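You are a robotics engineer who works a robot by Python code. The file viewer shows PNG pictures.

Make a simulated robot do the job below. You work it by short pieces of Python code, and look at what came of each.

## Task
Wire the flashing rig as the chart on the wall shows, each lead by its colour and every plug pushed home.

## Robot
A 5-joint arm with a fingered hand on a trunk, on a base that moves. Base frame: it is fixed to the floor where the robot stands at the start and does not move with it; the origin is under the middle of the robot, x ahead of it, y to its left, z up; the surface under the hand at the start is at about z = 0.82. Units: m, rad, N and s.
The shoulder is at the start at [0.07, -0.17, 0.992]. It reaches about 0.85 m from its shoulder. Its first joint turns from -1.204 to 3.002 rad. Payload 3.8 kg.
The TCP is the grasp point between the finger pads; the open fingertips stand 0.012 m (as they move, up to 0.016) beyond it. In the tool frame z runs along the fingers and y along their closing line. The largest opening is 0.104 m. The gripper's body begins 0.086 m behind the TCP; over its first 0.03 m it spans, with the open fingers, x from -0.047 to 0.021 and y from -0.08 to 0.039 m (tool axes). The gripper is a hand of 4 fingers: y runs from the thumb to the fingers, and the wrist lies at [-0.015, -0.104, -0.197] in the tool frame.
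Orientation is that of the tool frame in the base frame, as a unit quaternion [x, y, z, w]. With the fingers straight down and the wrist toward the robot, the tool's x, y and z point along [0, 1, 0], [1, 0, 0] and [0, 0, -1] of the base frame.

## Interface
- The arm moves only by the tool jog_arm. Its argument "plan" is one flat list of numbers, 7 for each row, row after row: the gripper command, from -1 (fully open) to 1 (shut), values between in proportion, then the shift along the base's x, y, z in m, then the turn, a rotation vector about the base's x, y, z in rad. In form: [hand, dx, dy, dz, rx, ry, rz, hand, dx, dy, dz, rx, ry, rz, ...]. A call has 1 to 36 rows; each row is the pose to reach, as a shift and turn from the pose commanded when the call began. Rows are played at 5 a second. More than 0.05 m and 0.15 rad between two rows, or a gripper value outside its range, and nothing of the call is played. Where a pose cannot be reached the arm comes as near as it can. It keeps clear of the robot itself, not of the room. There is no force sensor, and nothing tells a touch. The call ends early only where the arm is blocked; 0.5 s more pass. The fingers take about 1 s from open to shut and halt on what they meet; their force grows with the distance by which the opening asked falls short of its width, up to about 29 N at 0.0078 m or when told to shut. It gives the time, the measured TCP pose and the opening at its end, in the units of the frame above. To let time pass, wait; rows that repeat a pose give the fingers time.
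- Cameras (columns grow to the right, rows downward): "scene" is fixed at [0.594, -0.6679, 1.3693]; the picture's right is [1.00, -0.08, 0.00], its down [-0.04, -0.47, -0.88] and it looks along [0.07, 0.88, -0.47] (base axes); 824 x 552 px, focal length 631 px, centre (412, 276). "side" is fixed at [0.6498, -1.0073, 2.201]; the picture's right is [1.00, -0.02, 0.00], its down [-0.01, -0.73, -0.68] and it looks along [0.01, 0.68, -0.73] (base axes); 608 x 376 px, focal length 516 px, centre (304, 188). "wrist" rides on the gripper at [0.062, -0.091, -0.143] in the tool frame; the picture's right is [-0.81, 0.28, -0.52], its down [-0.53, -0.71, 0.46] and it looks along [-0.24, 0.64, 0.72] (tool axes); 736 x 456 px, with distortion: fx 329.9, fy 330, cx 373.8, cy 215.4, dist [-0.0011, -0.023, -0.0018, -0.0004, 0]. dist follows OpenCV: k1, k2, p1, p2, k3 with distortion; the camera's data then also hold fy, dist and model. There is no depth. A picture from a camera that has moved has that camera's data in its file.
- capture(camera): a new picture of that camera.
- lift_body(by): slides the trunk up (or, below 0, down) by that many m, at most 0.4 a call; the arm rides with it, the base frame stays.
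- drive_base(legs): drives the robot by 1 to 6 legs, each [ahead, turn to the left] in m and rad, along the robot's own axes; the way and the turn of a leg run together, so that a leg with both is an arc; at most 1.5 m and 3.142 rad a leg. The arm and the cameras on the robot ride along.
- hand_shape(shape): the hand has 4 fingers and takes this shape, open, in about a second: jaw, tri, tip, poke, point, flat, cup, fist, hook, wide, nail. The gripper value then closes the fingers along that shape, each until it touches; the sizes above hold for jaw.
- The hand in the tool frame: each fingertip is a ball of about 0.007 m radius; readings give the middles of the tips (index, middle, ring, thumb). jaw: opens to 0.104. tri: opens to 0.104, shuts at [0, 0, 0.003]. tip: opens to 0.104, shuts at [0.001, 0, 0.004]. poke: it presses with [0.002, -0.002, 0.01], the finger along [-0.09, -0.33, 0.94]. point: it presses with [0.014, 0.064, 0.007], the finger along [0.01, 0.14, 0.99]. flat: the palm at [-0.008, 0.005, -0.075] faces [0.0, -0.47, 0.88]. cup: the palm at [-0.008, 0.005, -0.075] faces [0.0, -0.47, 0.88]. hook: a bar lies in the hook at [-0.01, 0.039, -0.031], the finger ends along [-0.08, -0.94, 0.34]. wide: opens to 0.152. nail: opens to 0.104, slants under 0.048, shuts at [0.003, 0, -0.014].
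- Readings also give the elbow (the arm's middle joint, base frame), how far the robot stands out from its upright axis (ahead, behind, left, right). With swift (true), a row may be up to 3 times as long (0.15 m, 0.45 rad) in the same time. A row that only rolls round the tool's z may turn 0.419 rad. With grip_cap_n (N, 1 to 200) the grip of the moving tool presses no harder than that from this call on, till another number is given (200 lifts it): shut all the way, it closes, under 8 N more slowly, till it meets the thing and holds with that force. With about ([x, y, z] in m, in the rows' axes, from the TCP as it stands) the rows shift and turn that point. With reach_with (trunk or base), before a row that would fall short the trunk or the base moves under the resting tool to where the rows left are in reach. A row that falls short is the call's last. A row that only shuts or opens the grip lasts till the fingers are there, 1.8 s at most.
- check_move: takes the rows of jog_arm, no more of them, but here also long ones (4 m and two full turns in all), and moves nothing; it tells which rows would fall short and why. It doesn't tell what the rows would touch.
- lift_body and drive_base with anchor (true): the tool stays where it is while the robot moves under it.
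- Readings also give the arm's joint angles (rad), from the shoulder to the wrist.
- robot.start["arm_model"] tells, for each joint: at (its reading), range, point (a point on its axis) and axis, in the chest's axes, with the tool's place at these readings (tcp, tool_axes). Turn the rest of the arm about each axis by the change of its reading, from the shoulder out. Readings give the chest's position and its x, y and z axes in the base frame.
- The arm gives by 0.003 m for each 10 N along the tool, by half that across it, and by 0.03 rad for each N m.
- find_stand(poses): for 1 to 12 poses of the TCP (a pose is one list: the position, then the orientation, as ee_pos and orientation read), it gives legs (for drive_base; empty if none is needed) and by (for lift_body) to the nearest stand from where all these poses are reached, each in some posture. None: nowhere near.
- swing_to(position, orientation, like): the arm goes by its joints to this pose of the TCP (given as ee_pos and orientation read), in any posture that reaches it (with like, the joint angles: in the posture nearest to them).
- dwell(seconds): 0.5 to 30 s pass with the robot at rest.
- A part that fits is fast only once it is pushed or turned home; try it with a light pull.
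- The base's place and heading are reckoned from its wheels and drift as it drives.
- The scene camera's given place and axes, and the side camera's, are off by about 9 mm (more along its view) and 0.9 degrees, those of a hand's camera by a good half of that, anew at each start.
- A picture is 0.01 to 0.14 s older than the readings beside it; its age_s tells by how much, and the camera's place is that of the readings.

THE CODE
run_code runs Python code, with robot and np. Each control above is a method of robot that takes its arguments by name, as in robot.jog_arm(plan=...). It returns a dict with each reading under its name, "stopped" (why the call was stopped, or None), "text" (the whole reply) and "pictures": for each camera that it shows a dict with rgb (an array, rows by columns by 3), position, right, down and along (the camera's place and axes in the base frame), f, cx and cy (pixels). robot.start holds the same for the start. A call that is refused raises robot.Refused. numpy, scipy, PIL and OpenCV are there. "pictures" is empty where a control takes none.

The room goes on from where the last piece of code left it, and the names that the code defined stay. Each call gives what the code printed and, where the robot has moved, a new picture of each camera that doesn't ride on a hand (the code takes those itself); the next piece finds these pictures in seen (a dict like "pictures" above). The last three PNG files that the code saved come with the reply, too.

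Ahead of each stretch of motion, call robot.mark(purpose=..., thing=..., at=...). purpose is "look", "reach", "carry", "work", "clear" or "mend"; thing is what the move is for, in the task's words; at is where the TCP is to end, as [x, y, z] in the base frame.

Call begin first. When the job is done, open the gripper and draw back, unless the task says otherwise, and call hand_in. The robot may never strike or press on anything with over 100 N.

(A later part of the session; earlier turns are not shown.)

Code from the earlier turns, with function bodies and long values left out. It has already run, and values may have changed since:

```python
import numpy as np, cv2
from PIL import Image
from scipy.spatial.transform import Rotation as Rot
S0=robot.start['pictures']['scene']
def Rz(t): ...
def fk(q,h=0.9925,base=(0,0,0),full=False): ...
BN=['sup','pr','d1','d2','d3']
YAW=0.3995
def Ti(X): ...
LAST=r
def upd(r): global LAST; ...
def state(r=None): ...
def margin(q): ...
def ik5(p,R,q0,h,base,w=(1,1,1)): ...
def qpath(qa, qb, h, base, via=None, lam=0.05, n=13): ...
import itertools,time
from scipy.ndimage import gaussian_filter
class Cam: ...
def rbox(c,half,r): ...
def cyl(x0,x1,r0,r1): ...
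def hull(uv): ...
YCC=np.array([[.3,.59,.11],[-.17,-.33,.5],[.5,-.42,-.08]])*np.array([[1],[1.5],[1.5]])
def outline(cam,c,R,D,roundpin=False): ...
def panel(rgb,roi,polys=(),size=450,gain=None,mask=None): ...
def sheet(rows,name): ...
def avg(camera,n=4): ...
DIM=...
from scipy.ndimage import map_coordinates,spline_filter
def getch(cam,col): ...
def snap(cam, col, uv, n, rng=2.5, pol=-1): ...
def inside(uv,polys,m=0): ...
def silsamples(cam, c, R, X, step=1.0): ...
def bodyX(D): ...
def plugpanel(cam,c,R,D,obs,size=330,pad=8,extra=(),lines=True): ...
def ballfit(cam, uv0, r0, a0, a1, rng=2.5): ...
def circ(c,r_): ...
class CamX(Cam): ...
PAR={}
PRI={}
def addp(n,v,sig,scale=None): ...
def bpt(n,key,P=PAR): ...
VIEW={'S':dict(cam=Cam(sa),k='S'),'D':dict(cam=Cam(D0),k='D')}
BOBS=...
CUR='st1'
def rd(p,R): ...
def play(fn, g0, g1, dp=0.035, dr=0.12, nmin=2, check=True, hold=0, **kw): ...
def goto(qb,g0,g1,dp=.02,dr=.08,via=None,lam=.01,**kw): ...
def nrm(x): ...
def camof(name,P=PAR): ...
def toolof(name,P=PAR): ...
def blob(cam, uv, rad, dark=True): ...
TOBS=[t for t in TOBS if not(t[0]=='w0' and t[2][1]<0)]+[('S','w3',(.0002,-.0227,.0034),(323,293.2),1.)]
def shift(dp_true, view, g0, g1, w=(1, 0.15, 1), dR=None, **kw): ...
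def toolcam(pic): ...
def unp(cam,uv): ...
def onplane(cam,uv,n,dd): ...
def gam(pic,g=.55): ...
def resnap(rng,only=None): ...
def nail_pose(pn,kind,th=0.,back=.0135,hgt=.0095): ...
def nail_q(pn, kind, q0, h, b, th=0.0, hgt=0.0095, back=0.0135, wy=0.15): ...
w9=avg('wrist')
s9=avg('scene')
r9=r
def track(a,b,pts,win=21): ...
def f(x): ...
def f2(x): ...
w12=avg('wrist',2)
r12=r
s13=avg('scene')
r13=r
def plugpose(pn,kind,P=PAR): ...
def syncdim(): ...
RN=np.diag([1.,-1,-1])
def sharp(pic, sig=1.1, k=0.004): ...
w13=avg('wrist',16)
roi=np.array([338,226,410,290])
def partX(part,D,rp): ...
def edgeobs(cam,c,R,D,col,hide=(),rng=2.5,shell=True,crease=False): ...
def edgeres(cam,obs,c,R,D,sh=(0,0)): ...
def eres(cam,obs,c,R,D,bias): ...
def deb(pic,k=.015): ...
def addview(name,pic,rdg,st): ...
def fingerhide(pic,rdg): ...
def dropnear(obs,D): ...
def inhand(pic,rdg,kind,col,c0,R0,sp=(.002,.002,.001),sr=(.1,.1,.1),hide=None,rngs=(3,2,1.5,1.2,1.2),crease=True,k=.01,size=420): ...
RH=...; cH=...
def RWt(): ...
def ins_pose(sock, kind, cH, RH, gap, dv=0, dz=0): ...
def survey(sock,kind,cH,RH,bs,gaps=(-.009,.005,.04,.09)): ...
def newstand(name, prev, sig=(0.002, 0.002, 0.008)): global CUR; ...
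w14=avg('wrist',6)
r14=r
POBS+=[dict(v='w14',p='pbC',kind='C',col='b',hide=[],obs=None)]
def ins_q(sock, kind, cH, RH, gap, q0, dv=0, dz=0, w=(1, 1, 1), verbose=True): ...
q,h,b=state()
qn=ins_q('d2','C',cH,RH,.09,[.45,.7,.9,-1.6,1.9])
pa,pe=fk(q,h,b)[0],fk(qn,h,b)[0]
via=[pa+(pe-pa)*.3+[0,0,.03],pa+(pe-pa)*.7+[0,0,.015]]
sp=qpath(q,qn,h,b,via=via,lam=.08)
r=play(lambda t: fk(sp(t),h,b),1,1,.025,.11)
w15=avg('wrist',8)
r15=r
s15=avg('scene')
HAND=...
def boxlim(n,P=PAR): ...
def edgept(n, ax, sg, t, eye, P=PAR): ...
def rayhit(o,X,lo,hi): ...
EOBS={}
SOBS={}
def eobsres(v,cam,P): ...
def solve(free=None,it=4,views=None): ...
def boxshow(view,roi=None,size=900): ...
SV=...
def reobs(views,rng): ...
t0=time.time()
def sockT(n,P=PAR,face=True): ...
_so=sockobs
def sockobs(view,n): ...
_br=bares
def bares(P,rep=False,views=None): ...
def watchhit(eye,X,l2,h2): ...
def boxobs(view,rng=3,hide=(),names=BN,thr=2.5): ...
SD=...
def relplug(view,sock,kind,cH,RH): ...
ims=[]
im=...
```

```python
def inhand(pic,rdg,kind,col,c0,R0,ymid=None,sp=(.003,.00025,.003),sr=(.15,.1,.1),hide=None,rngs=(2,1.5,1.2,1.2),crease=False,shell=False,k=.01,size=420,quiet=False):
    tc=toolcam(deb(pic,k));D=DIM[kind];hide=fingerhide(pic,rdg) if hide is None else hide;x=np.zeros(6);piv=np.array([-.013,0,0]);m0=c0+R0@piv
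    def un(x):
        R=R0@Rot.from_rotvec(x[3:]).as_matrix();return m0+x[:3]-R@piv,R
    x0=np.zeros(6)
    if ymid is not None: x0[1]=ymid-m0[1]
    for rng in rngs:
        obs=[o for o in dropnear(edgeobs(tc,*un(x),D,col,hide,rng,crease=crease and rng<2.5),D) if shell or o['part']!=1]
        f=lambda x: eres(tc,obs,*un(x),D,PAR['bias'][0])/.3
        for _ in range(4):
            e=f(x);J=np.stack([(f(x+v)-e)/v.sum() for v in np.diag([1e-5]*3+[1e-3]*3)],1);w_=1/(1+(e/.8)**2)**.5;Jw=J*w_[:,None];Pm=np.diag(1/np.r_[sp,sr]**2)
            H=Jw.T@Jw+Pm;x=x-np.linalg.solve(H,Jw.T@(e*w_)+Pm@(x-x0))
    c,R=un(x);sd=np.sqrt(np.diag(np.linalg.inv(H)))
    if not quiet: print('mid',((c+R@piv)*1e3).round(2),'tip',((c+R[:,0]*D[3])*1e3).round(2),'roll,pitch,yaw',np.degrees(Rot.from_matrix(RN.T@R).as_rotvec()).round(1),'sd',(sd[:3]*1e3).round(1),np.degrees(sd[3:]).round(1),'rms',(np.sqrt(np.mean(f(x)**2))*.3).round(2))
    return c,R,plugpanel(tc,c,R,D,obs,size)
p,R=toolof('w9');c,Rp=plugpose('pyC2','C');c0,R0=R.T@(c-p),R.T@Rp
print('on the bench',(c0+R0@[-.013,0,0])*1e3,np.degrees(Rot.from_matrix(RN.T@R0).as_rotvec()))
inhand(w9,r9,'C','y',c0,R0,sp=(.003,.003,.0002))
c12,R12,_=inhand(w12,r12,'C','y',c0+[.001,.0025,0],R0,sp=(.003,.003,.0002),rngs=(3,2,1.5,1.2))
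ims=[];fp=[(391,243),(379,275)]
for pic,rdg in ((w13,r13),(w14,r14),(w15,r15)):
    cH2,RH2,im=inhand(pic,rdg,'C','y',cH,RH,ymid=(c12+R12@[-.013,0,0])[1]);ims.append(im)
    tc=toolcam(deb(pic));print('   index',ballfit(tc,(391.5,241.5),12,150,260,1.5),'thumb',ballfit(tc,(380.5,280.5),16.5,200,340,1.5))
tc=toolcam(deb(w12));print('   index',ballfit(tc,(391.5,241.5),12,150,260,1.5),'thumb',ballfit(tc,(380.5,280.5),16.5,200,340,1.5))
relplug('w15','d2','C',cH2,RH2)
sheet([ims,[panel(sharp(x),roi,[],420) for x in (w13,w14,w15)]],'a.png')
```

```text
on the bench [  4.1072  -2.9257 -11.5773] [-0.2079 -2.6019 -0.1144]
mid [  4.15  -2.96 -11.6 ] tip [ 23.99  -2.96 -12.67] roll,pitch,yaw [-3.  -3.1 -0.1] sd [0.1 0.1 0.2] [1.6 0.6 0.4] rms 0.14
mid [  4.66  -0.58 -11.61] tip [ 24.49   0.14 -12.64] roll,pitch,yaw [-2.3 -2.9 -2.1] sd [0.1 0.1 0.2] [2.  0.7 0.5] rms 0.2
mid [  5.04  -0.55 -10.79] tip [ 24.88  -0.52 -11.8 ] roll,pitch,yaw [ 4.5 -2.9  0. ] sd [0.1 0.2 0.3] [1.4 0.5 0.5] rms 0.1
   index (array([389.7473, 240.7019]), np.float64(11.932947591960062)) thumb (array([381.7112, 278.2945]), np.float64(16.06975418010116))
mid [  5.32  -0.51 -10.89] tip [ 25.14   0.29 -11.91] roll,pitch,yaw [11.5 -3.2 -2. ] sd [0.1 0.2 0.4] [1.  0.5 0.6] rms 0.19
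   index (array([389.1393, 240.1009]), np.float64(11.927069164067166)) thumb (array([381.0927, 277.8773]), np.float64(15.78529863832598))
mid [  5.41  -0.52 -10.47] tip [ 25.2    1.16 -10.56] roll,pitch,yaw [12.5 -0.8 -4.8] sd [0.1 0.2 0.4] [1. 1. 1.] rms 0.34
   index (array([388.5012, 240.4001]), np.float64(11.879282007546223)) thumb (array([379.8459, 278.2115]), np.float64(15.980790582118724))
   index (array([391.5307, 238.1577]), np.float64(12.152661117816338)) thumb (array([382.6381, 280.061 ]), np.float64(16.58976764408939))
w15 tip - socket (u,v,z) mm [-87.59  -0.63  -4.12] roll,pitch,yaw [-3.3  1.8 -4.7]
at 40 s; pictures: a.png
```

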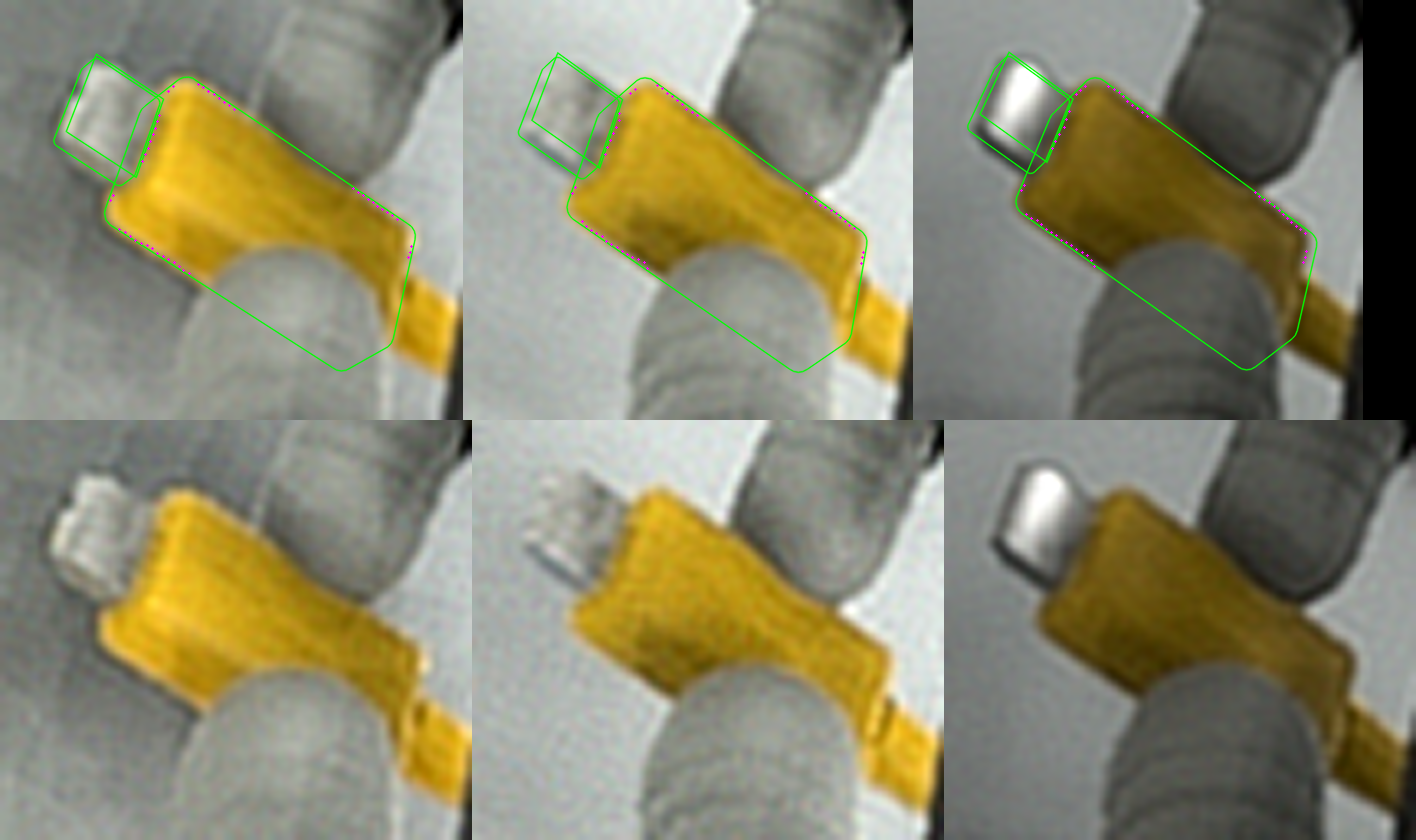

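```python
def getrgb(cam):
    if not hasattr(cam,'ch'): cam.ch={}
    if 'rgb' not in cam.ch: cam.ch['rgb']=[spline_filter(cam.rgb[...,i].astype(float),3) for i in range(3)]
    return cam.ch['rgb']
def snap2(cam,uv,n,rng=1.5,wl=1.):
    # outermost clear colour edge along each normal
    s=np.arange(-rng-1,rng+1.01,.1);P=uv[:,None,:]+n[:,None,:]*s[None,:,None];t=np.c_[-n[:,1],n[:,0]][:,None,:]
    pr=np.stack([sum(map_coordinates(ch,[(P+k*t)[...,1],(P+k*t)[...,0]],order=3,prefilter=False,mode='nearest') for k in (-.7,0,.7))/3 for ch in getrgb(cam)],-1)@YCC.T*[wl,1,1]
    g=np.linalg.norm(np.gradient(pr,.1,axis=1),axis=2);off=[];st=[]
    for row in g:
        pk=[i for i in range(10,len(s)-10) if row[i]>=row[i-1] and row[i]>row[i+1]]
        if not pk: off.append(0);st.append(0);continue
        m=max(row[i] for i in pk);i=max(i for i in pk if row[i]>.45*m);a,b_,c_=row[i-1:i+2]
        off.append(s[i]+.05*(a-c_)/(a-2*b_+c_));st.append(row[i])
    return np.array(off),np.array(st)
_px=partX
def partX(part,D,rp):
    if part==4: return cyl(0,D[3],D[4]/2,D[4]/2) if rp else rbox(np.array([D[3]/2-.001,0,0]),[D[3]/2+.001,D[4]/2,D[5]/2],.0005)
    return _px(part,D,rp)
def eres(cam,obs,c,R,D,bias):
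    if not obs: return np.zeros(0)
    e=edgeres(cam,obs,c,R,D);pt=np.concatenate([np.full(len(o['uv']),o['part']) for o in obs])
    return (e+bias*((pt==0)|(pt==2)))*np.array([1,.5,.7,.4,.7])[pt]
def edgeobs2(cam,c,R,D,col,hide=(),rng=1.5,shell=True):
    rp=col=='k';obs=[o for o in edgeobs(cam,c,R,D,col,hide,rng) if o['part']==2];P=lambda X: cam(c+X@R.T);front=(R.T@(cam.o-c))[0]>.005
    bh=hull(P(bodyX(D)));rel=hull(P(cyl(-D[0]+.001,-D[0]-.02,.0034,.0034)));sh=hull(P(partX(4,D,rp)))
    for part in ((0,4) if shell else (0,)):
        X=partX(part,D,rp);i0,i1,t,n,ln=silsamples(cam,c,R,X,.8);uv=P(X[i0]*(1-t)+X[i1]*t)
        k=~inside(uv,hide,1.5)&((ln>2)|(part==0))
        k&=~inside(uv,[rel,sh],1.2) if part==0 else ~inside(uv,[bh],1.5)
        if k.sum()==0: continue
        off,st=snap2(cam,uv[k],n[k],rng,.6 if part==0 else 1);g=st>4
        if g.sum(): obs.append(dict(part=part,rp=rp,i0=i0[k][g],i1=i1[k][g],t=t[k][g],n=n[k][g],uv=(uv[k]+n[k]*off[:,None])[g]))
    return obs
def inhand2(pic,rdg,kind,col,c0,R0,ymid=None,sp=(.003,.00025,.003),sr=(.15,.1,.1),hide=None,rngs=(2,1.5,1.2,1.2),shell=True,k=.01,size=420,bias=0.):
    tc=toolcam(deb(pic,k));D=DIM[kind];hide=fingerhide(pic,rdg) if hide is None else hide;x=np.zeros(6);piv=np.array([-.013,0,0]);m0=c0+R0@piv
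    def un(x):
        R=R0@Rot.from_rotvec(x[3:]).as_matrix();return m0+x[:3]-R@piv,R
    x0=np.zeros(6)
    if ymid is not None: x0[1]=ymid-m0[1]
    for rng in rngs:
        obs=edgeobs2(tc,*un(x),D,col,hide,rng,shell)
        f=lambda x: eres(tc,obs,*un(x),D,bias)/.35
        for _ in range(4):
            e=f(x);J=np.stack([(f(x+v)-e)/v.sum() for v in np.diag([1e-5]*3+[1e-3]*3)],1);w_=1/(1+(e/.7)**2)**.5;Jw=J*w_[:,None];Pm=np.diag(1/np.r_[sp,sr]**2)
            H=Jw.T@Jw+Pm;x=x-np.linalg.solve(H,Jw.T@(e*w_)+Pm@(x-x0))
    c,R=un(x);sd=np.sqrt(np.diag(np.linalg.inv(H)))
    print('mid',((c+R@piv)*1e3).round(2),'tip',((c+R[:,0]*D[3])*1e3).round(2),'roll,pitch,yaw',np.degrees(Rot.from_matrix(RN.T@R).as_rotvec()).round(1),'sd',(sd[:3]*1e3).round(1),np.degrees(sd[3:]).round(1),'rms',(np.sqrt(np.mean(f(x)**2))*.35).round(2),'mean',(np.median(f(x))*.35).round(2))
    return c,R,plugpanel(tc,c,R,D,obs,size)
c14,R14,_=inhand(w14,r14,'C','y',cH,RH,ymid=-.00058)
ims=[]
ims.append(inhand2(w9,r9,'C','y',c0,R0,sp=(.003,.003,.0002),bias=-.15)[2])
ims.append(inhand2(w12,r12,'C','y',c12,R12,sp=(.003,.003,.0002),bias=-.15)[2])
ims.append(inhand2(w13,r13,'C','y',cH,RH,ymid=-.00058,bias=-.15)[2])
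for pic,rdg in ((w14,r14),(w15,r15)):
    cH2,RH2,im=inhand2(pic,rdg,'C','y',c14,R14,ymid=-.00058,bias=-.15);ims.append(im)
sheet([ims[:3],ims[3:]],'a.png');relplug('w15','d2','C',cH2,RH2);
```

```text
mid [  5.33  -0.52 -10.9 ] tip [ 25.15   0.27 -11.93] roll,pitch,yaw [11.6 -3.2 -1.9] sd [0.2 0.2 0.4] [1.  0.5 0.6] rms 0.19
mid [  4.08  -2.95 -11.58] tip [ 23.88  -3.31 -13.17] roll,pitch,yaw [-5.  -4.6  0.8] sd [0.1 0.1 0.2] [1.6 0.6 0.4] rms 0.25 mean -0.02
mid [  4.62  -0.58 -11.62] tip [ 24.43  -0.16 -13.15] roll,pitch,yaw [-8.1 -4.3 -1.5] sd [0.1 0.1 0.2] [1.9 0.7 0.4] rms 0.28 mean -0.02
mid [  5.07  -0.5  -10.58] tip [ 24.84  -0.9  -12.52] roll,pitch,yaw [ 1.4 -5.6  1.2] sd [0.1 0.2 0.3] [1.3 0.5 0.4] rms 0.29 mean -0.02
mid [  5.34  -0.46 -10.86] tip [ 25.15  -0.06 -12.37] roll,pitch,yaw [11.  -4.5 -0.7] sd [0.1 0.2 0.3] [0.9 0.5 0.5] rms 0.35 mean -0.02
mid [  5.63  -0.47 -10.39] tip [ 25.4   -0.14 -12.24] roll,pitch,yaw [ 8.9 -5.4 -0.5] sd [0.1 0.2 0.3] [0.9 0.4 0.5] rms 0.27 mean -0.0
w15 tip - socket (u,v,z) mm [-87.31   1.07  -2.86] roll,pitch,yaw [-6.7 -2.2  0.2]
at 40 s; pictures: a.png
```

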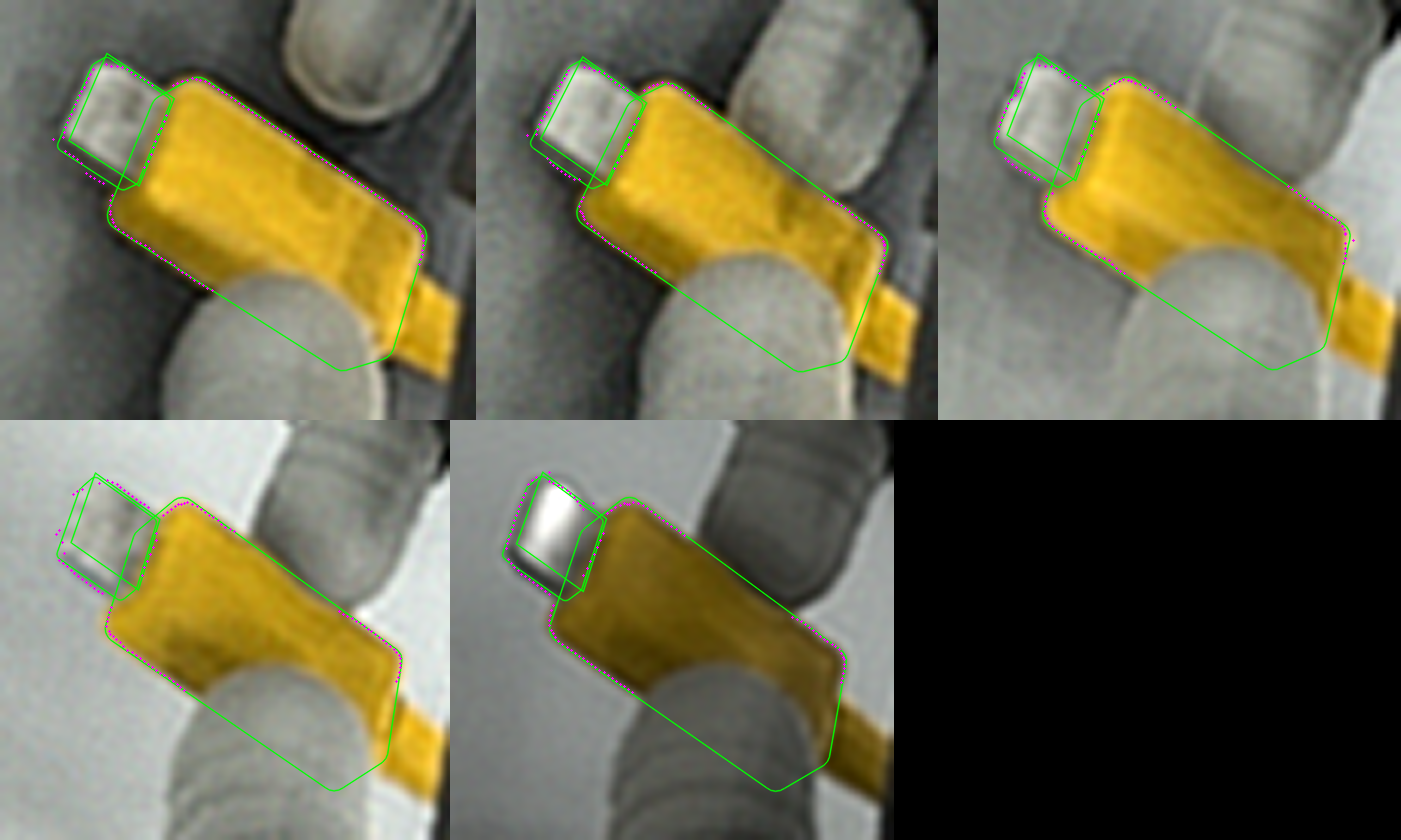

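```python
def mkH(mid,rpy):
    R=RN@Rot.from_rotvec(np.radians(rpy)).as_matrix();return np.array(mid)*1e-3+R@[.013,0,0],R
cH,RH=mkH((5.6,-.5,-10.5),(12,-3.3,-1.7));relplug('w15','d2','C',cH,RH)
q,h,b=state()
survey('d2','C',cH,RH,[b]+[np.r_[b[:2],YAW+np.radians(a)] for a in (44,46,48,50)],gaps=(-.007,0,.015,.09))
for hh in (1.336,1.30,1.28,1.26,1.24,1.22,1.2):
    row=[]
    for g in (-.007,0,.015):
        p,R=rd(*ins_pose('d2','C',cH,RH,g));qn,e,eo=ik5(p,R,[.4,.76,.8,-1.6,1.8],hh,b);row.append((eo.round(1),round(margin(qn),2),round(e*1e3,1)))
    print(hh,row,qn)
```

```text
w15 tip - socket (u,v,z) mm [-87.32   0.56  -3.41] roll,pitch,yaw [-3.7 -0.3 -1.3]
[ 0.121 -0.053] 42.4 1.222 q4 1.13 q6 -1.93 q7 1.74 | 1.246 q4 1.11 q6 -1.89 q7 1.77 | 1.283 q4 1.09 q6 -1.83 q7 1.83 | 1.384 q4 1.14 q6 -1.72 q7 2.03
[ 0.121 -0.053] 44.0 1.267 q4 1.01 q6 -1.81 q7 1.79 | 1.284 q4 1.00 q6 -1.78 q7 1.82 | 1.314 q4 0.99 q6 -1.74 q7 1.87 | 1.405 q4 1.05 q6 -1.65 q7 2.05
[ 0.121 -0.053] 46.0 1.306 q4 0.87 q6 -1.69 q7 1.84 | 1.320 q4 0.86 q6 -1.67 q7 1.86 | 1.346 q4 0.86 q6 -1.63 q7 1.90 | 1.429 q4 0.93 q6 -1.56 q7 2.08
[ 0.121 -0.053] 48.0 1.334 q4 0.74 q6 -1.58 q7 1.87 | 1.346 q4 0.73 q6 -1.56 q7 1.89 | 1.370 q4 0.73 q6 -1.53 q7 1.93 | 1.449 q4 0.80 q6 -1.47 q7 2.10
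[ 0.121 -0.053] 50.0 1.355 q4 0.61 q6 -1.48 q7 1.89 | 1.366 q4 0.60 q6 -1.47 q7 1.91 | 1.388 q4 0.60 q6 -1.44 q7 1.95 | 1.466 q4 0.67 q6 -1.37 q7 2.11
1.336 [(array([ 5.8,  2.3, -1.2]), np.float64(0.45), np.float64(0.0)), (array([ 5. ,  1.8, -1. ]), np.float64(0.41), np.float64(0.0)), (array([ 3.3,  1. , -0.5]), np.float64(0.35), np.float64(0.0))] [ 0.2758  0.7717  0.937  -1.6559  1.8634]
1.3 [(array([ 3.5,  1.4, -0.8]), np.float64(0.31), np.float64(0.0)), (array([ 2.7,  1. , -0.5]), np.float64(0.28), np.float64(0.0)), (array([ 0.9,  0.3, -0.2]), np.float64(0.23), np.float64(0.0))] [ 0.2609  0.8095  1.0488 -1.7811  1.8439]
1.28 [(array([ 2.4,  1. , -0.6]), np.float64(0.25), np.float64(0.0)), (array([ 1.6,  0.6, -0.3]), np.float64(0.22), np.float64(0.0)), (array([-0.2, -0.1,  0. ]), np.float64(0.16), np.float64(0.0))] [ 0.2586  0.8312  1.1014 -1.8442  1.8294]
1.26 [(array([ 1.5,  0.7, -0.4]), np.float64(0.19), np.float64(0.0)), (array([ 0.6,  0.3, -0.1]), np.float64(0.16), np.float64(0.0)), (array([-1.2, -0.4,  0.2]), np.float64(0.1), np.float64(0.0))] [ 0.2602  0.8532  1.1482 -1.9035  1.8124]
1.24 [(array([ 0.6,  0.3, -0.2]), np.float64(0.13), np.float64(0.0)), (array([-0.2, -0.1,  0.1]), np.float64(0.1), np.float64(0.0)), (array([-2.1, -0.8,  0.4]), np.float64(0.05), np.float64(0.0))] [ 0.2656  0.8755  1.1897 -1.9595  1.7929]
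1.22 [(array([-0., -0.,  0.]), np.float64(0.08), np.float64(0.0)), (array([-0.9, -0.4,  0.2]), np.float64(0.05), np.float64(0.0)), (array([ 12.1, -19.8,   0.8]), np.float64(0.04), np.float64(0.1))] [ 0.6565  0.8774  0.6894 -1.9671  1.4296]
1.2 [(array([-1.9,  0.8, -2.4]), np.float64(0.04), np.float64(0.0)), (array([ 11.6, -17.1,  -2.4]), np.float64(0.04), np.float64(0.1)), (array([ 18.6, -22.5,   3.7]), np.float64(0.04), np.float64(0.1))] [ 0.8077  0.9047  0.519  -1.9671  1.3808]
at 40 s; pictures: none, as the robot has not moved
```

```python
r=upd(robot.drive_base(legs=[[0,float(np.radians(5.2))]]));newstand('st3','st2',(.0015,.0015,.005));print(state())
def look(name,socks=(),n=8,stand=True,rngs=(6,3,1.5),hide=()):
    pic=avg('wrist',n);addview(name,pic,LAST,CUR);SV[name]=list(socks);VIEW[name]['pic']=pic;VIEW[name]['hide']=hide
    vs=[v for v in VIEW if VIEW[v].get('st')==CUR]
    for rng in rngs:
        EOBS[name]=boxobs(name,rng,hide)
        if rng<4: SOBS[name]={s_:sockobs(name,s_)[0] for s_ in socks}
        SD=solve([CUR]*stand+['n'+v for v in vs],3,vs)
    e=eobsres(name,camof(name),PAR);print(name,'drift',(PAR[CUR]*1e3).round(1),'noise',(PAR['n'+name]*1e3).round(1),'edges',len(e),np.sqrt(np.mean(e**2)).round(2) if len(e) else 0,{s_:(camof(name)(RWt()@sockT(s_))[0]-uv).round(2) for s_,uv in SOBS.get(name,{}).items()})
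    return pic
w16=look('w16',['d2']);r16=LAST
relplug('w16','d2','C',cH,RH)
c_,R_,im=inhand2(w16,r16,'C','y',cH,RH,ymid=-.00058,bias=-.15)
sheet([[boxshow('w16',[0,0,450,456],900),np.pad(im,((0,480),(0,0),(0,0)))]],'a.png')
```

```text
(array([ 0.024,  0.759,  1.271, -1.885,  2.026]), np.float64(1.337), array([0.133 , 0.0005, 1.2313]))
w16 drift [-1.  -1.6 -0.5] noise [-0.1 -0.2 -0.8 -0.2  0.5  0.9] edges 126 0.17 {'d2': array([ 0.19, -0.07])}
w16 tip - socket (u,v,z) mm [-66.92  58.67  -3.03] roll,pitch,yaw [-3.6 -0.4  4. ]
mid [  5.53  -0.42 -10.07] tip [ 25.27  -0.39 -12.36] roll,pitch,yaw [ 8.2 -6.6  0.4] sd [0.1 0.2 0.3] [1.  0.4 0.5] rms 0.36 mean 0.0
at 41 s; pictures: scene, side, a.png
```

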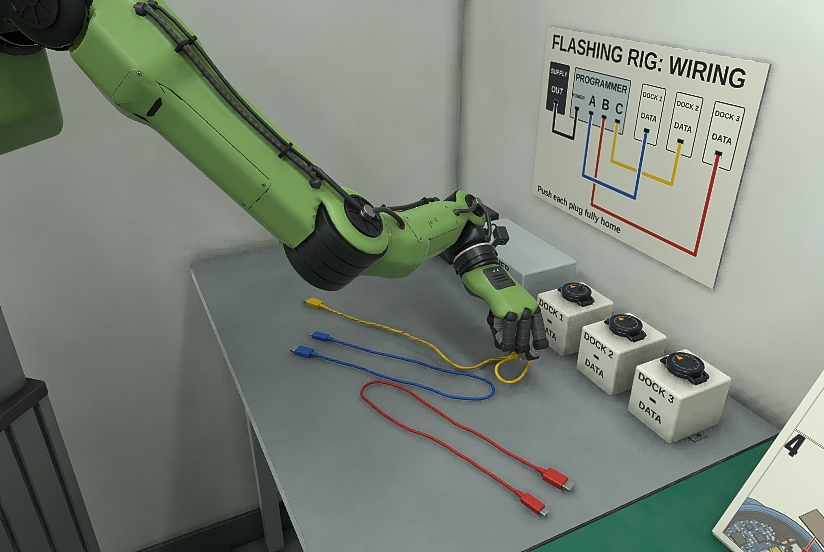

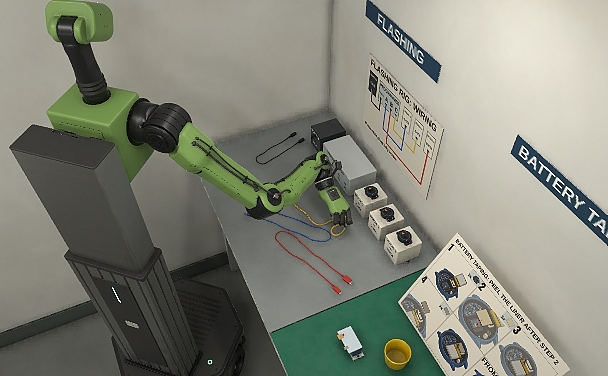

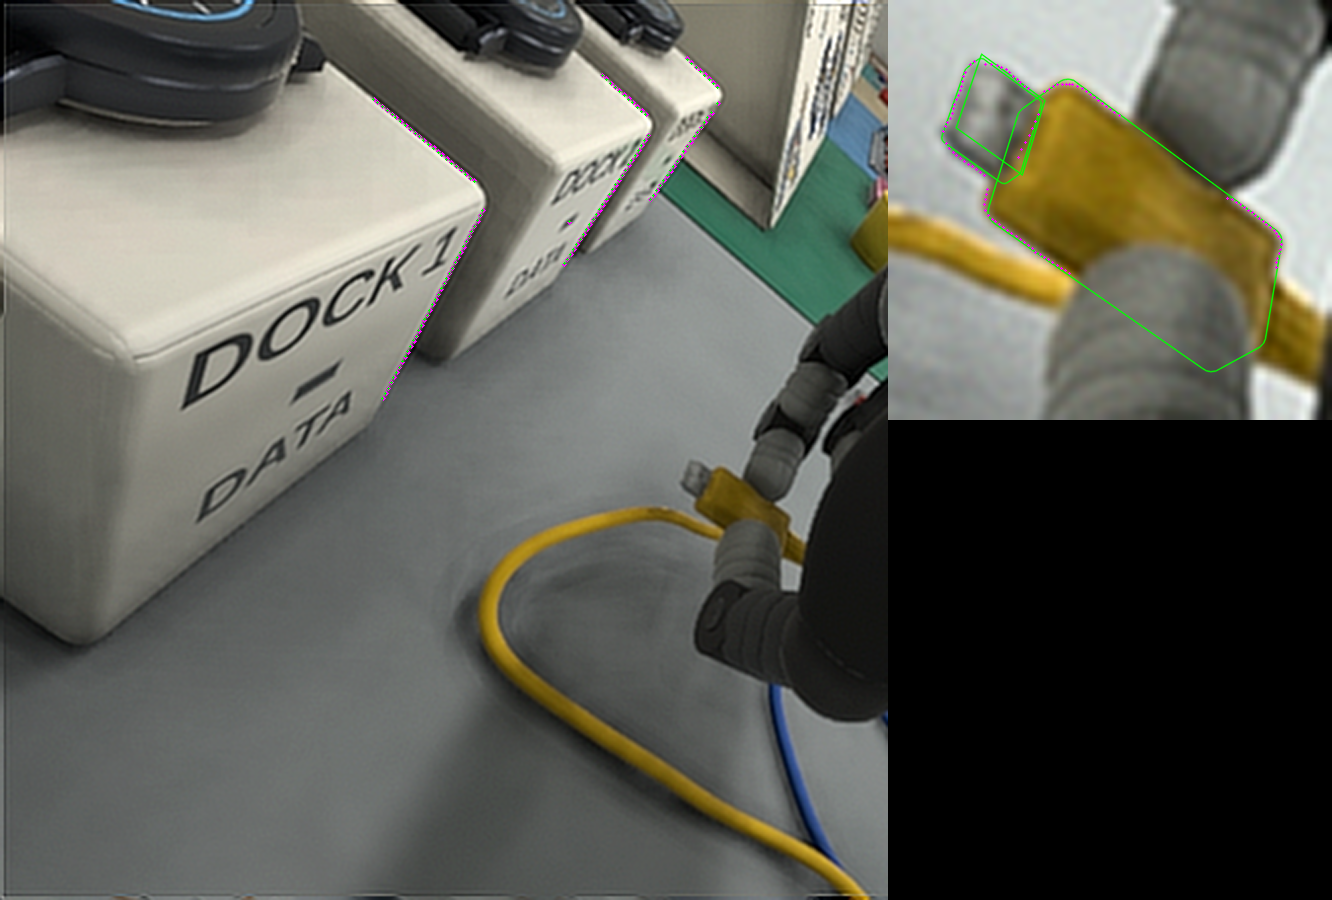

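```python
SV['w16']=['d1','d2'];SOBS['w16']['d1']=sockobs('w16','d1')[0]
def model_off(view):
    # maps true poses to the arm model's poses, as seen in this view
    q,h,b=state(VIEW[view]['rd']);pm,Rm=fk(q,h,b);pt,Rt=rd(*toolof(view));return pm-pt,Rm@Rt.T
def ins_q(sock,kind,cH,RH,gap,q0,view,dv=0,dz=0,w=(1,1,1),verbose=True):
    q,h,b=state(VIEW[view]['rd']);p,R=rd(*ins_pose(sock,kind,cH,RH,gap,dv,dz));dp_,dR=model_off(view);p=p+dp_;R=dR@R
    tip=cH+RH[:,0]*DIM[kind][3];X=p+R@tip;qn=q0
    for _ in range(3):
        qn,e,eo=ik5(p,R,qn,h,b,w);p=X-fk(qn,h,b)[1]@tip
    if verbose: print('gap',gap,'q',qn,'pos err',round(e,5),'turn left',eo.round(2),'margin',round(margin(qn),2))
    return qn
q,h,b=state()
qn=ins_q('d2','C',cH,RH,.014,[.35,.76,.8,-1.55,1.9],'w16');ins_q('d2','C',cH,RH,0,qn,'w16');ins_q('d2','C',cH,RH,-.007,qn,'w16')
pa,pe=fk(q,h,b)[0],fk(qn,h,b)[0]
r=goto(qn,1,1,dp=.016,dr=.08,via=[pe-Ti([.035,0,0])])
w17=look('w17');r17=LAST
relplug('w17','d2','C',cH,RH)
c_,R_,im=inhand2(w17,r17,'C','y',cH,RH,ymid=-.00058,bias=-.15)
s17=avg('scene')
sheet([[boxshow('w17',[0,0,450,456],900),np.vstack([im[:,:440],panel(s17['rgb'],np.array([550,310,627,394]),[],480)[:,:440]])]],'a.png')
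```

```text
gap 0.014 q [ 0.2239  0.819   0.8583 -1.6724  1.9128] pos err 0.0 turn left [-2.62 -0.95  0.49] margin 0.33
gap 0 q [ 0.2825  0.8227  0.7769 -1.6075  1.8832] pos err 0.0 turn left [-0.62 -0.28  0.15] margin 0.4
gap -0.007 q [ 0.3111  0.8247  0.7363 -1.5721  1.8691] pos err 0.0 turn left [ 0.4  0.2 -0.1] margin 0.44
8 rows; stopped None err mm (bench axes) [-0.7587 -0.6682 -2.1174] deg 0.12 gap 0.0082 h 1.3358
w17 drift [-0.7 -1.7 -0.9] noise [-0.   0.  -0.6 -2.4 -2.4  0.3] edges 220 0.71 {}
w17 tip - socket (u,v,z) mm [-14.08  -0.91  -0.65] roll,pitch,yaw [-2.9  0.5 -0.7]
mid [  5.59  -0.38 -10.  ] tip [ 25.34  -0.25 -12.1 ] roll,pitch,yaw [ 8.3 -6.1  0.1] sd [0.1 0.2 0.3] [0.9 0.4 0.5] rms 0.3 mean 0.01
at 43 s; pictures: scene, side, a.png
```

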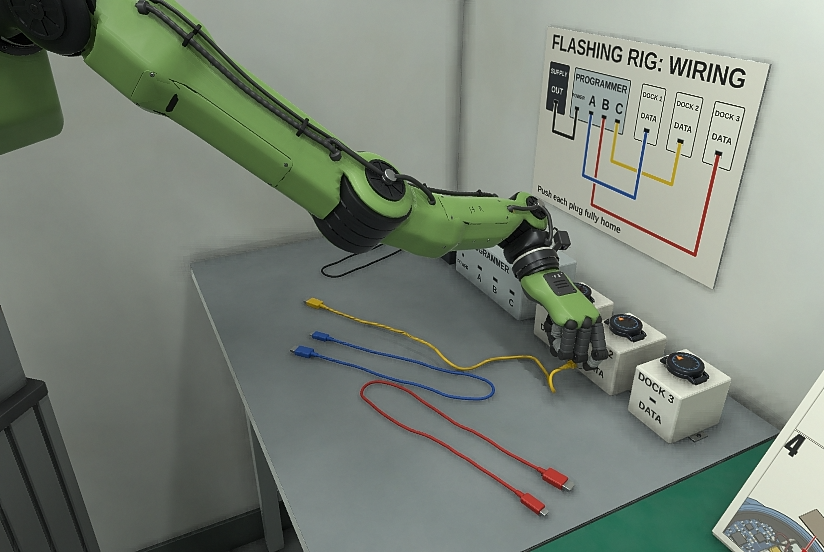

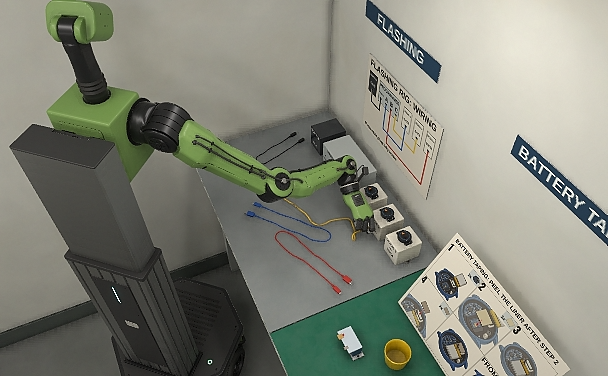

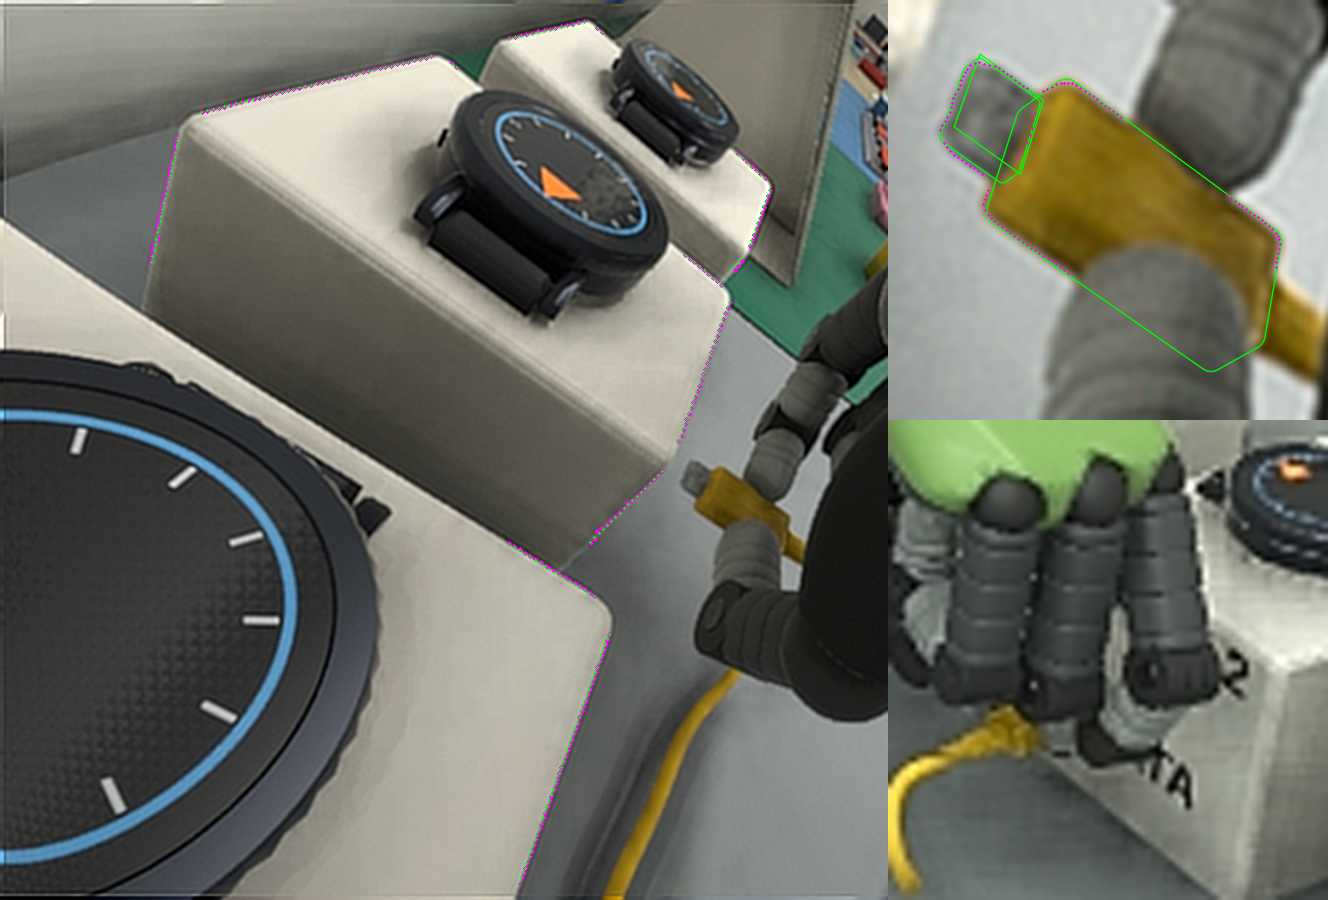

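```python
t0=time.time()
for rng in (1.5,):
    reobs(SV,rng);SD=solve(it=4);syncdim()
reobs(['w15','w16','w17'],1.2);SD=solve(it=3);syncdim()
print(time.time()-t0);bares(PAR,True,['w15','w16','w17','S'])
for n in ('W','zt','yaw','u0','su','zs','rb','ebias','st3','nw17','Bd1','Bd2','Bd3','Bpr'): print(n,(PAR[n]*1e3).round(2),(SD[n]*1e3).round(2))
cH,RH=mkH((5.6,-.5,-10.2),(12,-4,-1.2))
relplug('w17','d2','C',cH,RH)
def scenecheck(view,pic,kind,cH,RH,sock=None,size=700):
    cs=CamX(Cam(pic),PAR['S']);p,R=toolof(view);c=p+R@cH;Rp=R@RH;uv=cs(c)[0];roi=np.r_[uv-[30,22],uv+[22,24]].astype(int);D=DIM[kind]
    ol=outline(cs,c,Rp,D,kind=='K')+[hull(cs(c+cyl(-D[0],-D[0]-.0095,.0033,.0027)@Rp.T))]
    return [panel(pic['rgb'],roi,ol,size),panel(pic['rgb'],roi,[],size)]
sheet([scenecheck('w17',s17,'C',cH,RH,size=600),scenecheck('w15',s15,'C',cH,RH,size=600)],'a.png')
```

```text
30.81704354286194
w15 edges 136 0.2
w15 d2 [-0.01  0.03]
w15 d3 [ 0.01 -0.06]
w16 edges 127 0.18
w16 d1 [-0.04 -0.04]
w16 d2 [0.12 0.01]
w17 edges 221 0.58
S edges 184 0.52
S POWER [-0.06 -0.  ]
S A [-0.13 -0.09]
S B [0.03 0.03]
S C [0.03 0.02]
S d1 [0.12 0.07]
S d2 [0.08 0.01]
S d3 [ 0.11 -0.  ]
W [ 0.24  2.65 -0.69 -5.88 -2.07  3.33] [0.39 0.42 0.56 0.98 1.   1.18]
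zt [821.5] [0.53]
yaw [399.3] [2.02]
u0 [837.41] [1.08]
su [-0.55] [0.09]
zs [43.96] [0.32]
rb [2.7] [0.3]
ebias [220.1   89.43] [75.91 68.  ]
st3 [-0.51 -1.28 -0.97] [0.86 1.08 1.52]
nw17 [ 0.05  0.13 -0.1  -0.73 -1.02  0.36] [0.43 0.44 0.28 0.96 1.13 1.06]
Bd1 [-204.21   74.01   88.56   73.74] [1.2  0.25 0.3  0.36]
Bd2 [-308.93   74.02   88.58   73.57] [1.2  0.25 0.29 0.36]
Bd3 [-413.51   74.01   88.63   73.57] [1.21 0.26 0.29 0.37]
Bpr [-25.44 207.66 108.49  88.6 ] [1.31 0.44 0.37 0.41]
w17 tip - socket (u,v,z) mm [-14.09  -0.57  -0.32] roll,pitch,yaw [-2.7 -0.1 -0.1]
at 43 s; pictures: a.png
```

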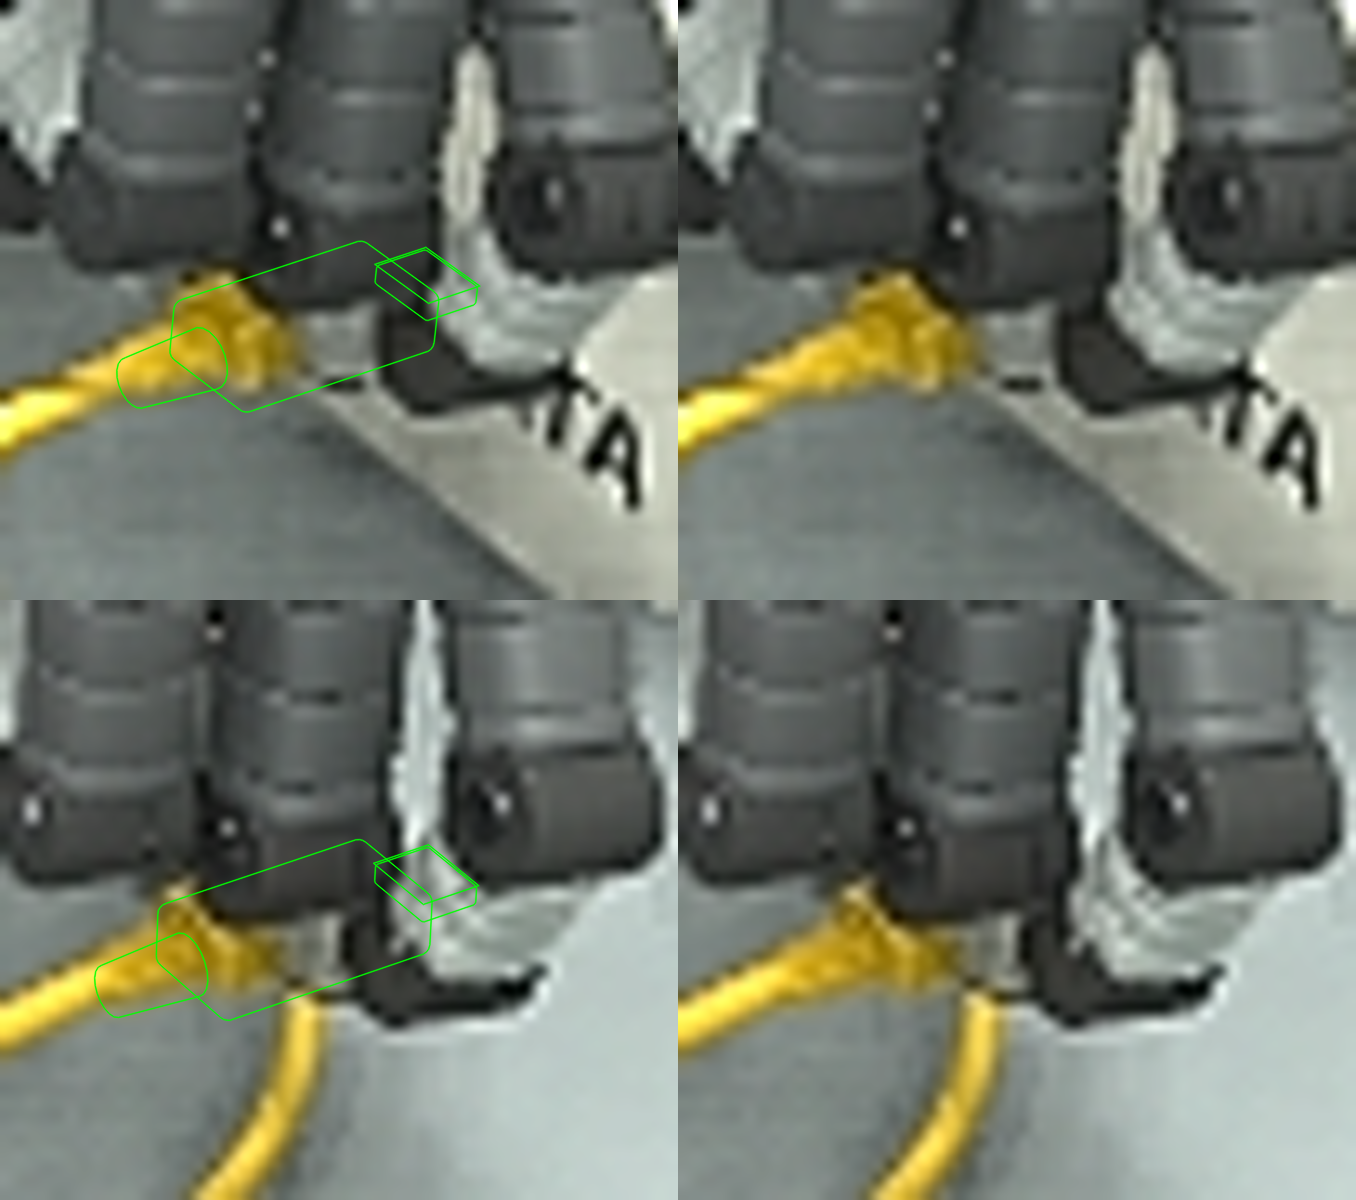

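```python
s17=avg('scene',8)
def scenecheck(view,pic,kind,cH,RH,size=700,w=(30,22,22,24)):
    cs=CamX(Cam(pic),PAR['S']);p,R=toolof(view);c=p+R@cH;Rp=R@RH;uv=cs(c)[0];roi=np.r_[uv-w[:2],uv+w[2:]].astype(int);D=DIM[kind]
    ol=outline(cs,c,Rp,D,kind=='K')[:2]+[hull(cs(c+cyl(-D[0],-D[0]-.0095,.0033,.0027)@Rp.T))]
    ft=p+np.array(VIEW[view]['rd']['fingertips'])@R.T
    for i,r_ in ((0,.0069),(3,.0079)): ol.append(circ(cs(ft[i])[0],r_*cs.K[0,0]/((ft[i]-cs.o)@cs.R[:,2])))
    return [panel(pic['rgb'],roi,ol,size),panel(pic['rgb'],roi,[],size)]
addview('w13',w13,r13,'st1');c13=camof('w13')
EOBS['w13']=boxobs('w13',3);SV['w13']=['OUT'];SOBS['w13']={'OUT':sockobs('w13','OUT')[0]};solve(['nw13'],3,['w13']);EOBS['w13']=boxobs('w13',1.5);solve(['nw13'],3,['w13'])
c13_,R13_=mkH((5.04,-.55,-10.8),(6,-2.9,0))
sheet([scenecheck('w17',s17,'C',cH,RH,size=500),scenecheck('w13',s13,'C',c13_,R13_,size=500,w=(20,15,25,20)),scenecheck('w9',s9,'C',c0,R0,size=500,w=(20,15,25,20))],'a.png')
```

```text
at 43 s; pictures: a.png
```

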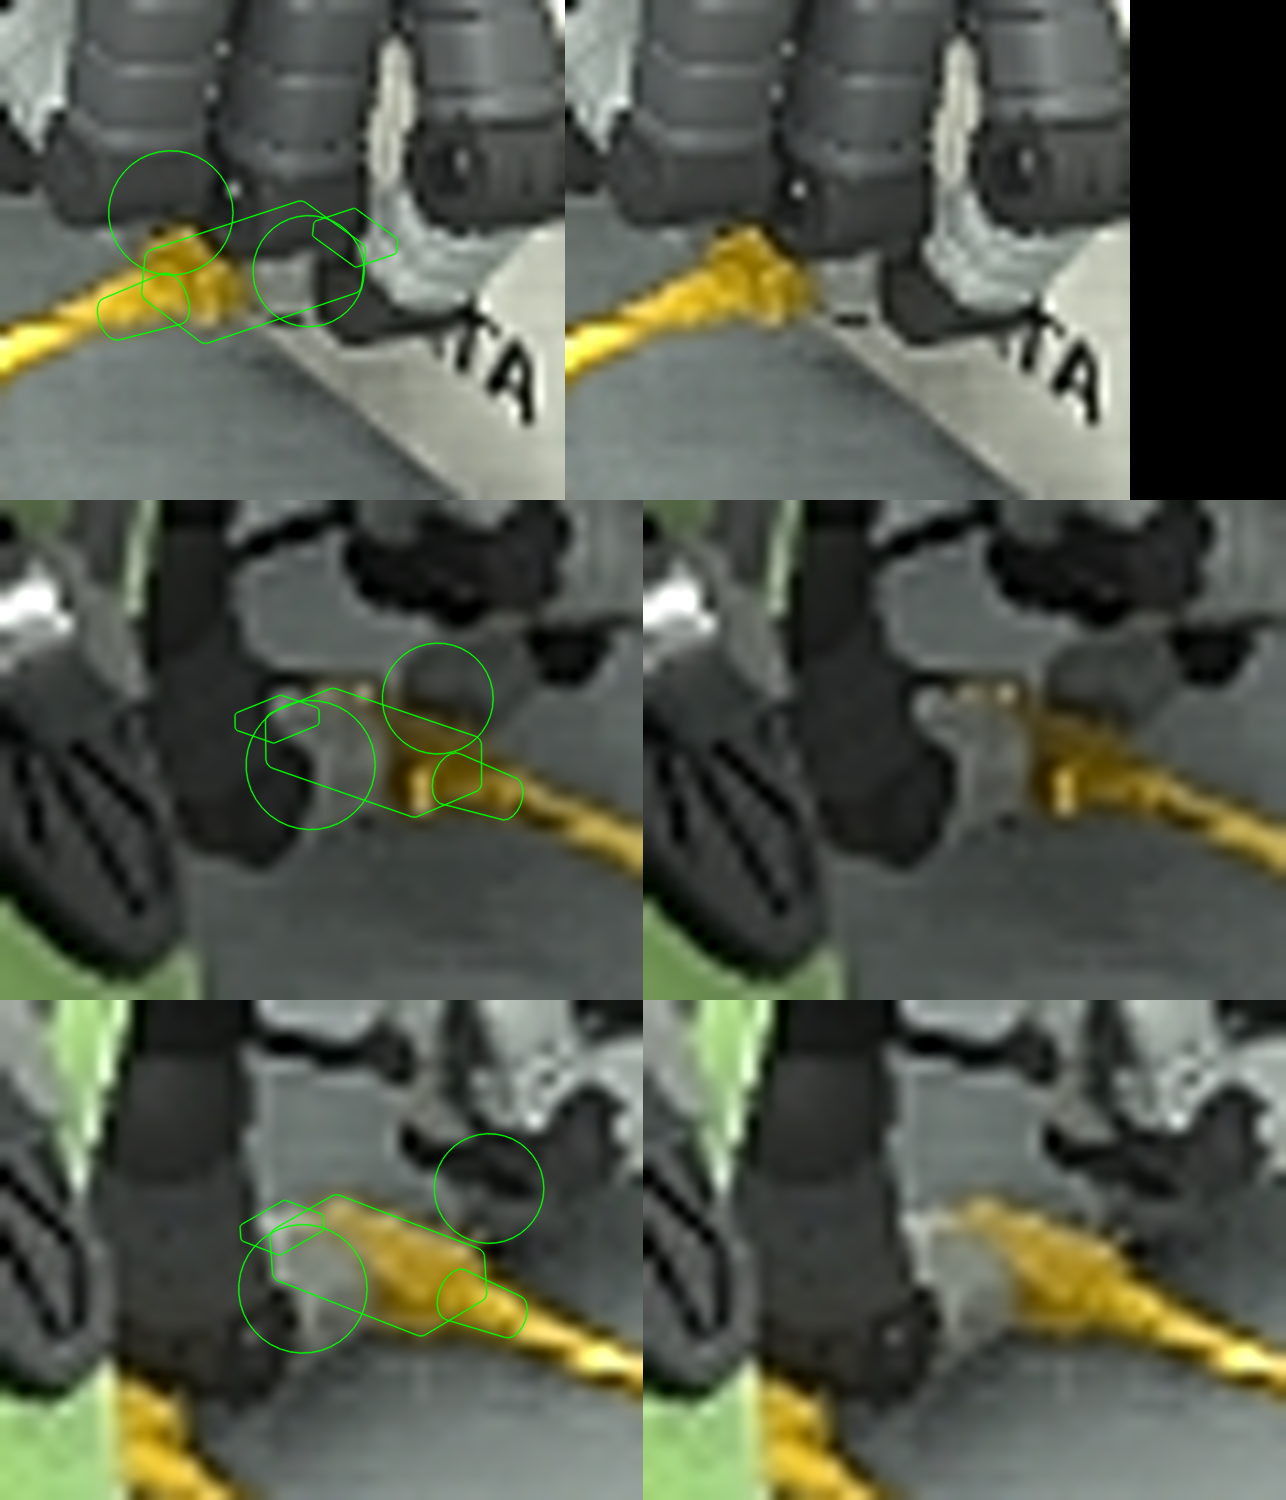

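```python
def rearfit(view,pic,kind,col,cH,RH,hide,size=600):
    # shift of the held plug along the wrist camera's ray, from the boot and rear end in the scene picture
    cs=CamX(Cam(pic),PAR['S']);p,R=toolof(view);D=DIM[kind];Rp=R@RH;c=p+R@cH;cw=camof(view);ry=c-Rp[:,0]*D[0]-cw.o;ry/=np.linalg.norm(ry)
    dl=0
    for it in range(4):
        cc=c+ry*dl;xs=np.linspace(-D[0]-.0045,-D[0]-.0095,8);ax=cs(cc+np.c_[xs,0*xs,0*xs]@Rp.T);t=ax[-1]-ax[0];t/=np.linalg.norm(t);n=np.array([-t[1],t[0]])
        s_=np.linspace(-5,5,101);P=ax[:,None]+n*s_[None,:,None];pr=map_coordinates(getch(cs,col),[P[...,1],P[...,0]],order=3,prefilter=False)
        w_=np.clip((pr-np.percentile(pr,15,axis=1,keepdims=True))/(pr.max(1,keepdims=True)-np.percentile(pr,15,axis=1,keepdims=True))-.25,0,.4);off=(w_*s_).sum(1)/w_.sum(1)
        sens=((cs(cc+ry*.001-Rp[:,0]*D[0])-cs(cc-Rp[:,0]*D[0]))[0]@n)/.001
        dl+=off.mean()/sens
    print(view,'boot says: along the ray by',round(dl*1e3,2),'mm; px per mm',round(sens/1e3,2),'profile',off.round(2),'ray (u,v,z)',RWt().T@ry)
    return dl,R.T@ry
dl17,ry=rearfit('w17',s17,'C','y',cH,RH,[]);rearfit('w15',s15,'C','y',cH,RH,[])
rearfit('w13',s13,'C','y',c13_,R13_,[]);rearfit('w9',s9,'C','y',c0,R0,[])
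sheet([scenecheck('w17',s17,'C',cH+ry*dl17,RH,size=600)],'a.png')
# where is the boot in the wrist pictures of lying plugs?
ims=[]
for v,pn,k in (('w9','pyA2','A'),('w14','pbC','C')):
    cam=camof(v);c,Rp=plugpose(pn,k);D=DIM[k];ol=outline(cam,c,Rp,D)[:1]+[hull(cam(c+cyl(-D[0],-D[0]-.0095,.0033,.0027)@Rp.T))];al=np.concatenate(ol);ims.append(panel(cam.rgb,np.clip(np.r_[al.min(0)-12,al.max(0)+12].astype(int),0,[736,456]*2),ol,450))
sheet([ims],'b.png')
```

```text
w17 boot says: along the ray by -1.68 mm; px per mm -0.68 profile [ 0.05  0.01 -0.01 -0.02 -0.01 -0.01 -0.01  0.  ] ray (u,v,z) [-0.4209 -0.7043 -0.5717]
w15 boot says: along the ray by -1.62 mm; px per mm -0.7 profile [ 0.04  0.03  0.01  0.01 -0.   -0.01 -0.03 -0.04] ray (u,v,z) [-0.4208 -0.7081 -0.5671]
w13 boot says: along the ray by -2.85 mm; px per mm 0.17 profile [-0.1  -0.11 -0.07 -0.02  0.03  0.07  0.09  0.09] ray (u,v,z) [ 0.6715 -0.1571 -0.7242]
w9 boot says: along the ray by -0.08 mm; px per mm 0.15 profile [-0.1  -0.06 -0.03 -0.    0.02  0.04  0.06  0.07] ray (u,v,z) [ 0.6563 -0.1467 -0.7401]
at 43 s; pictures: a.png, b.png
```

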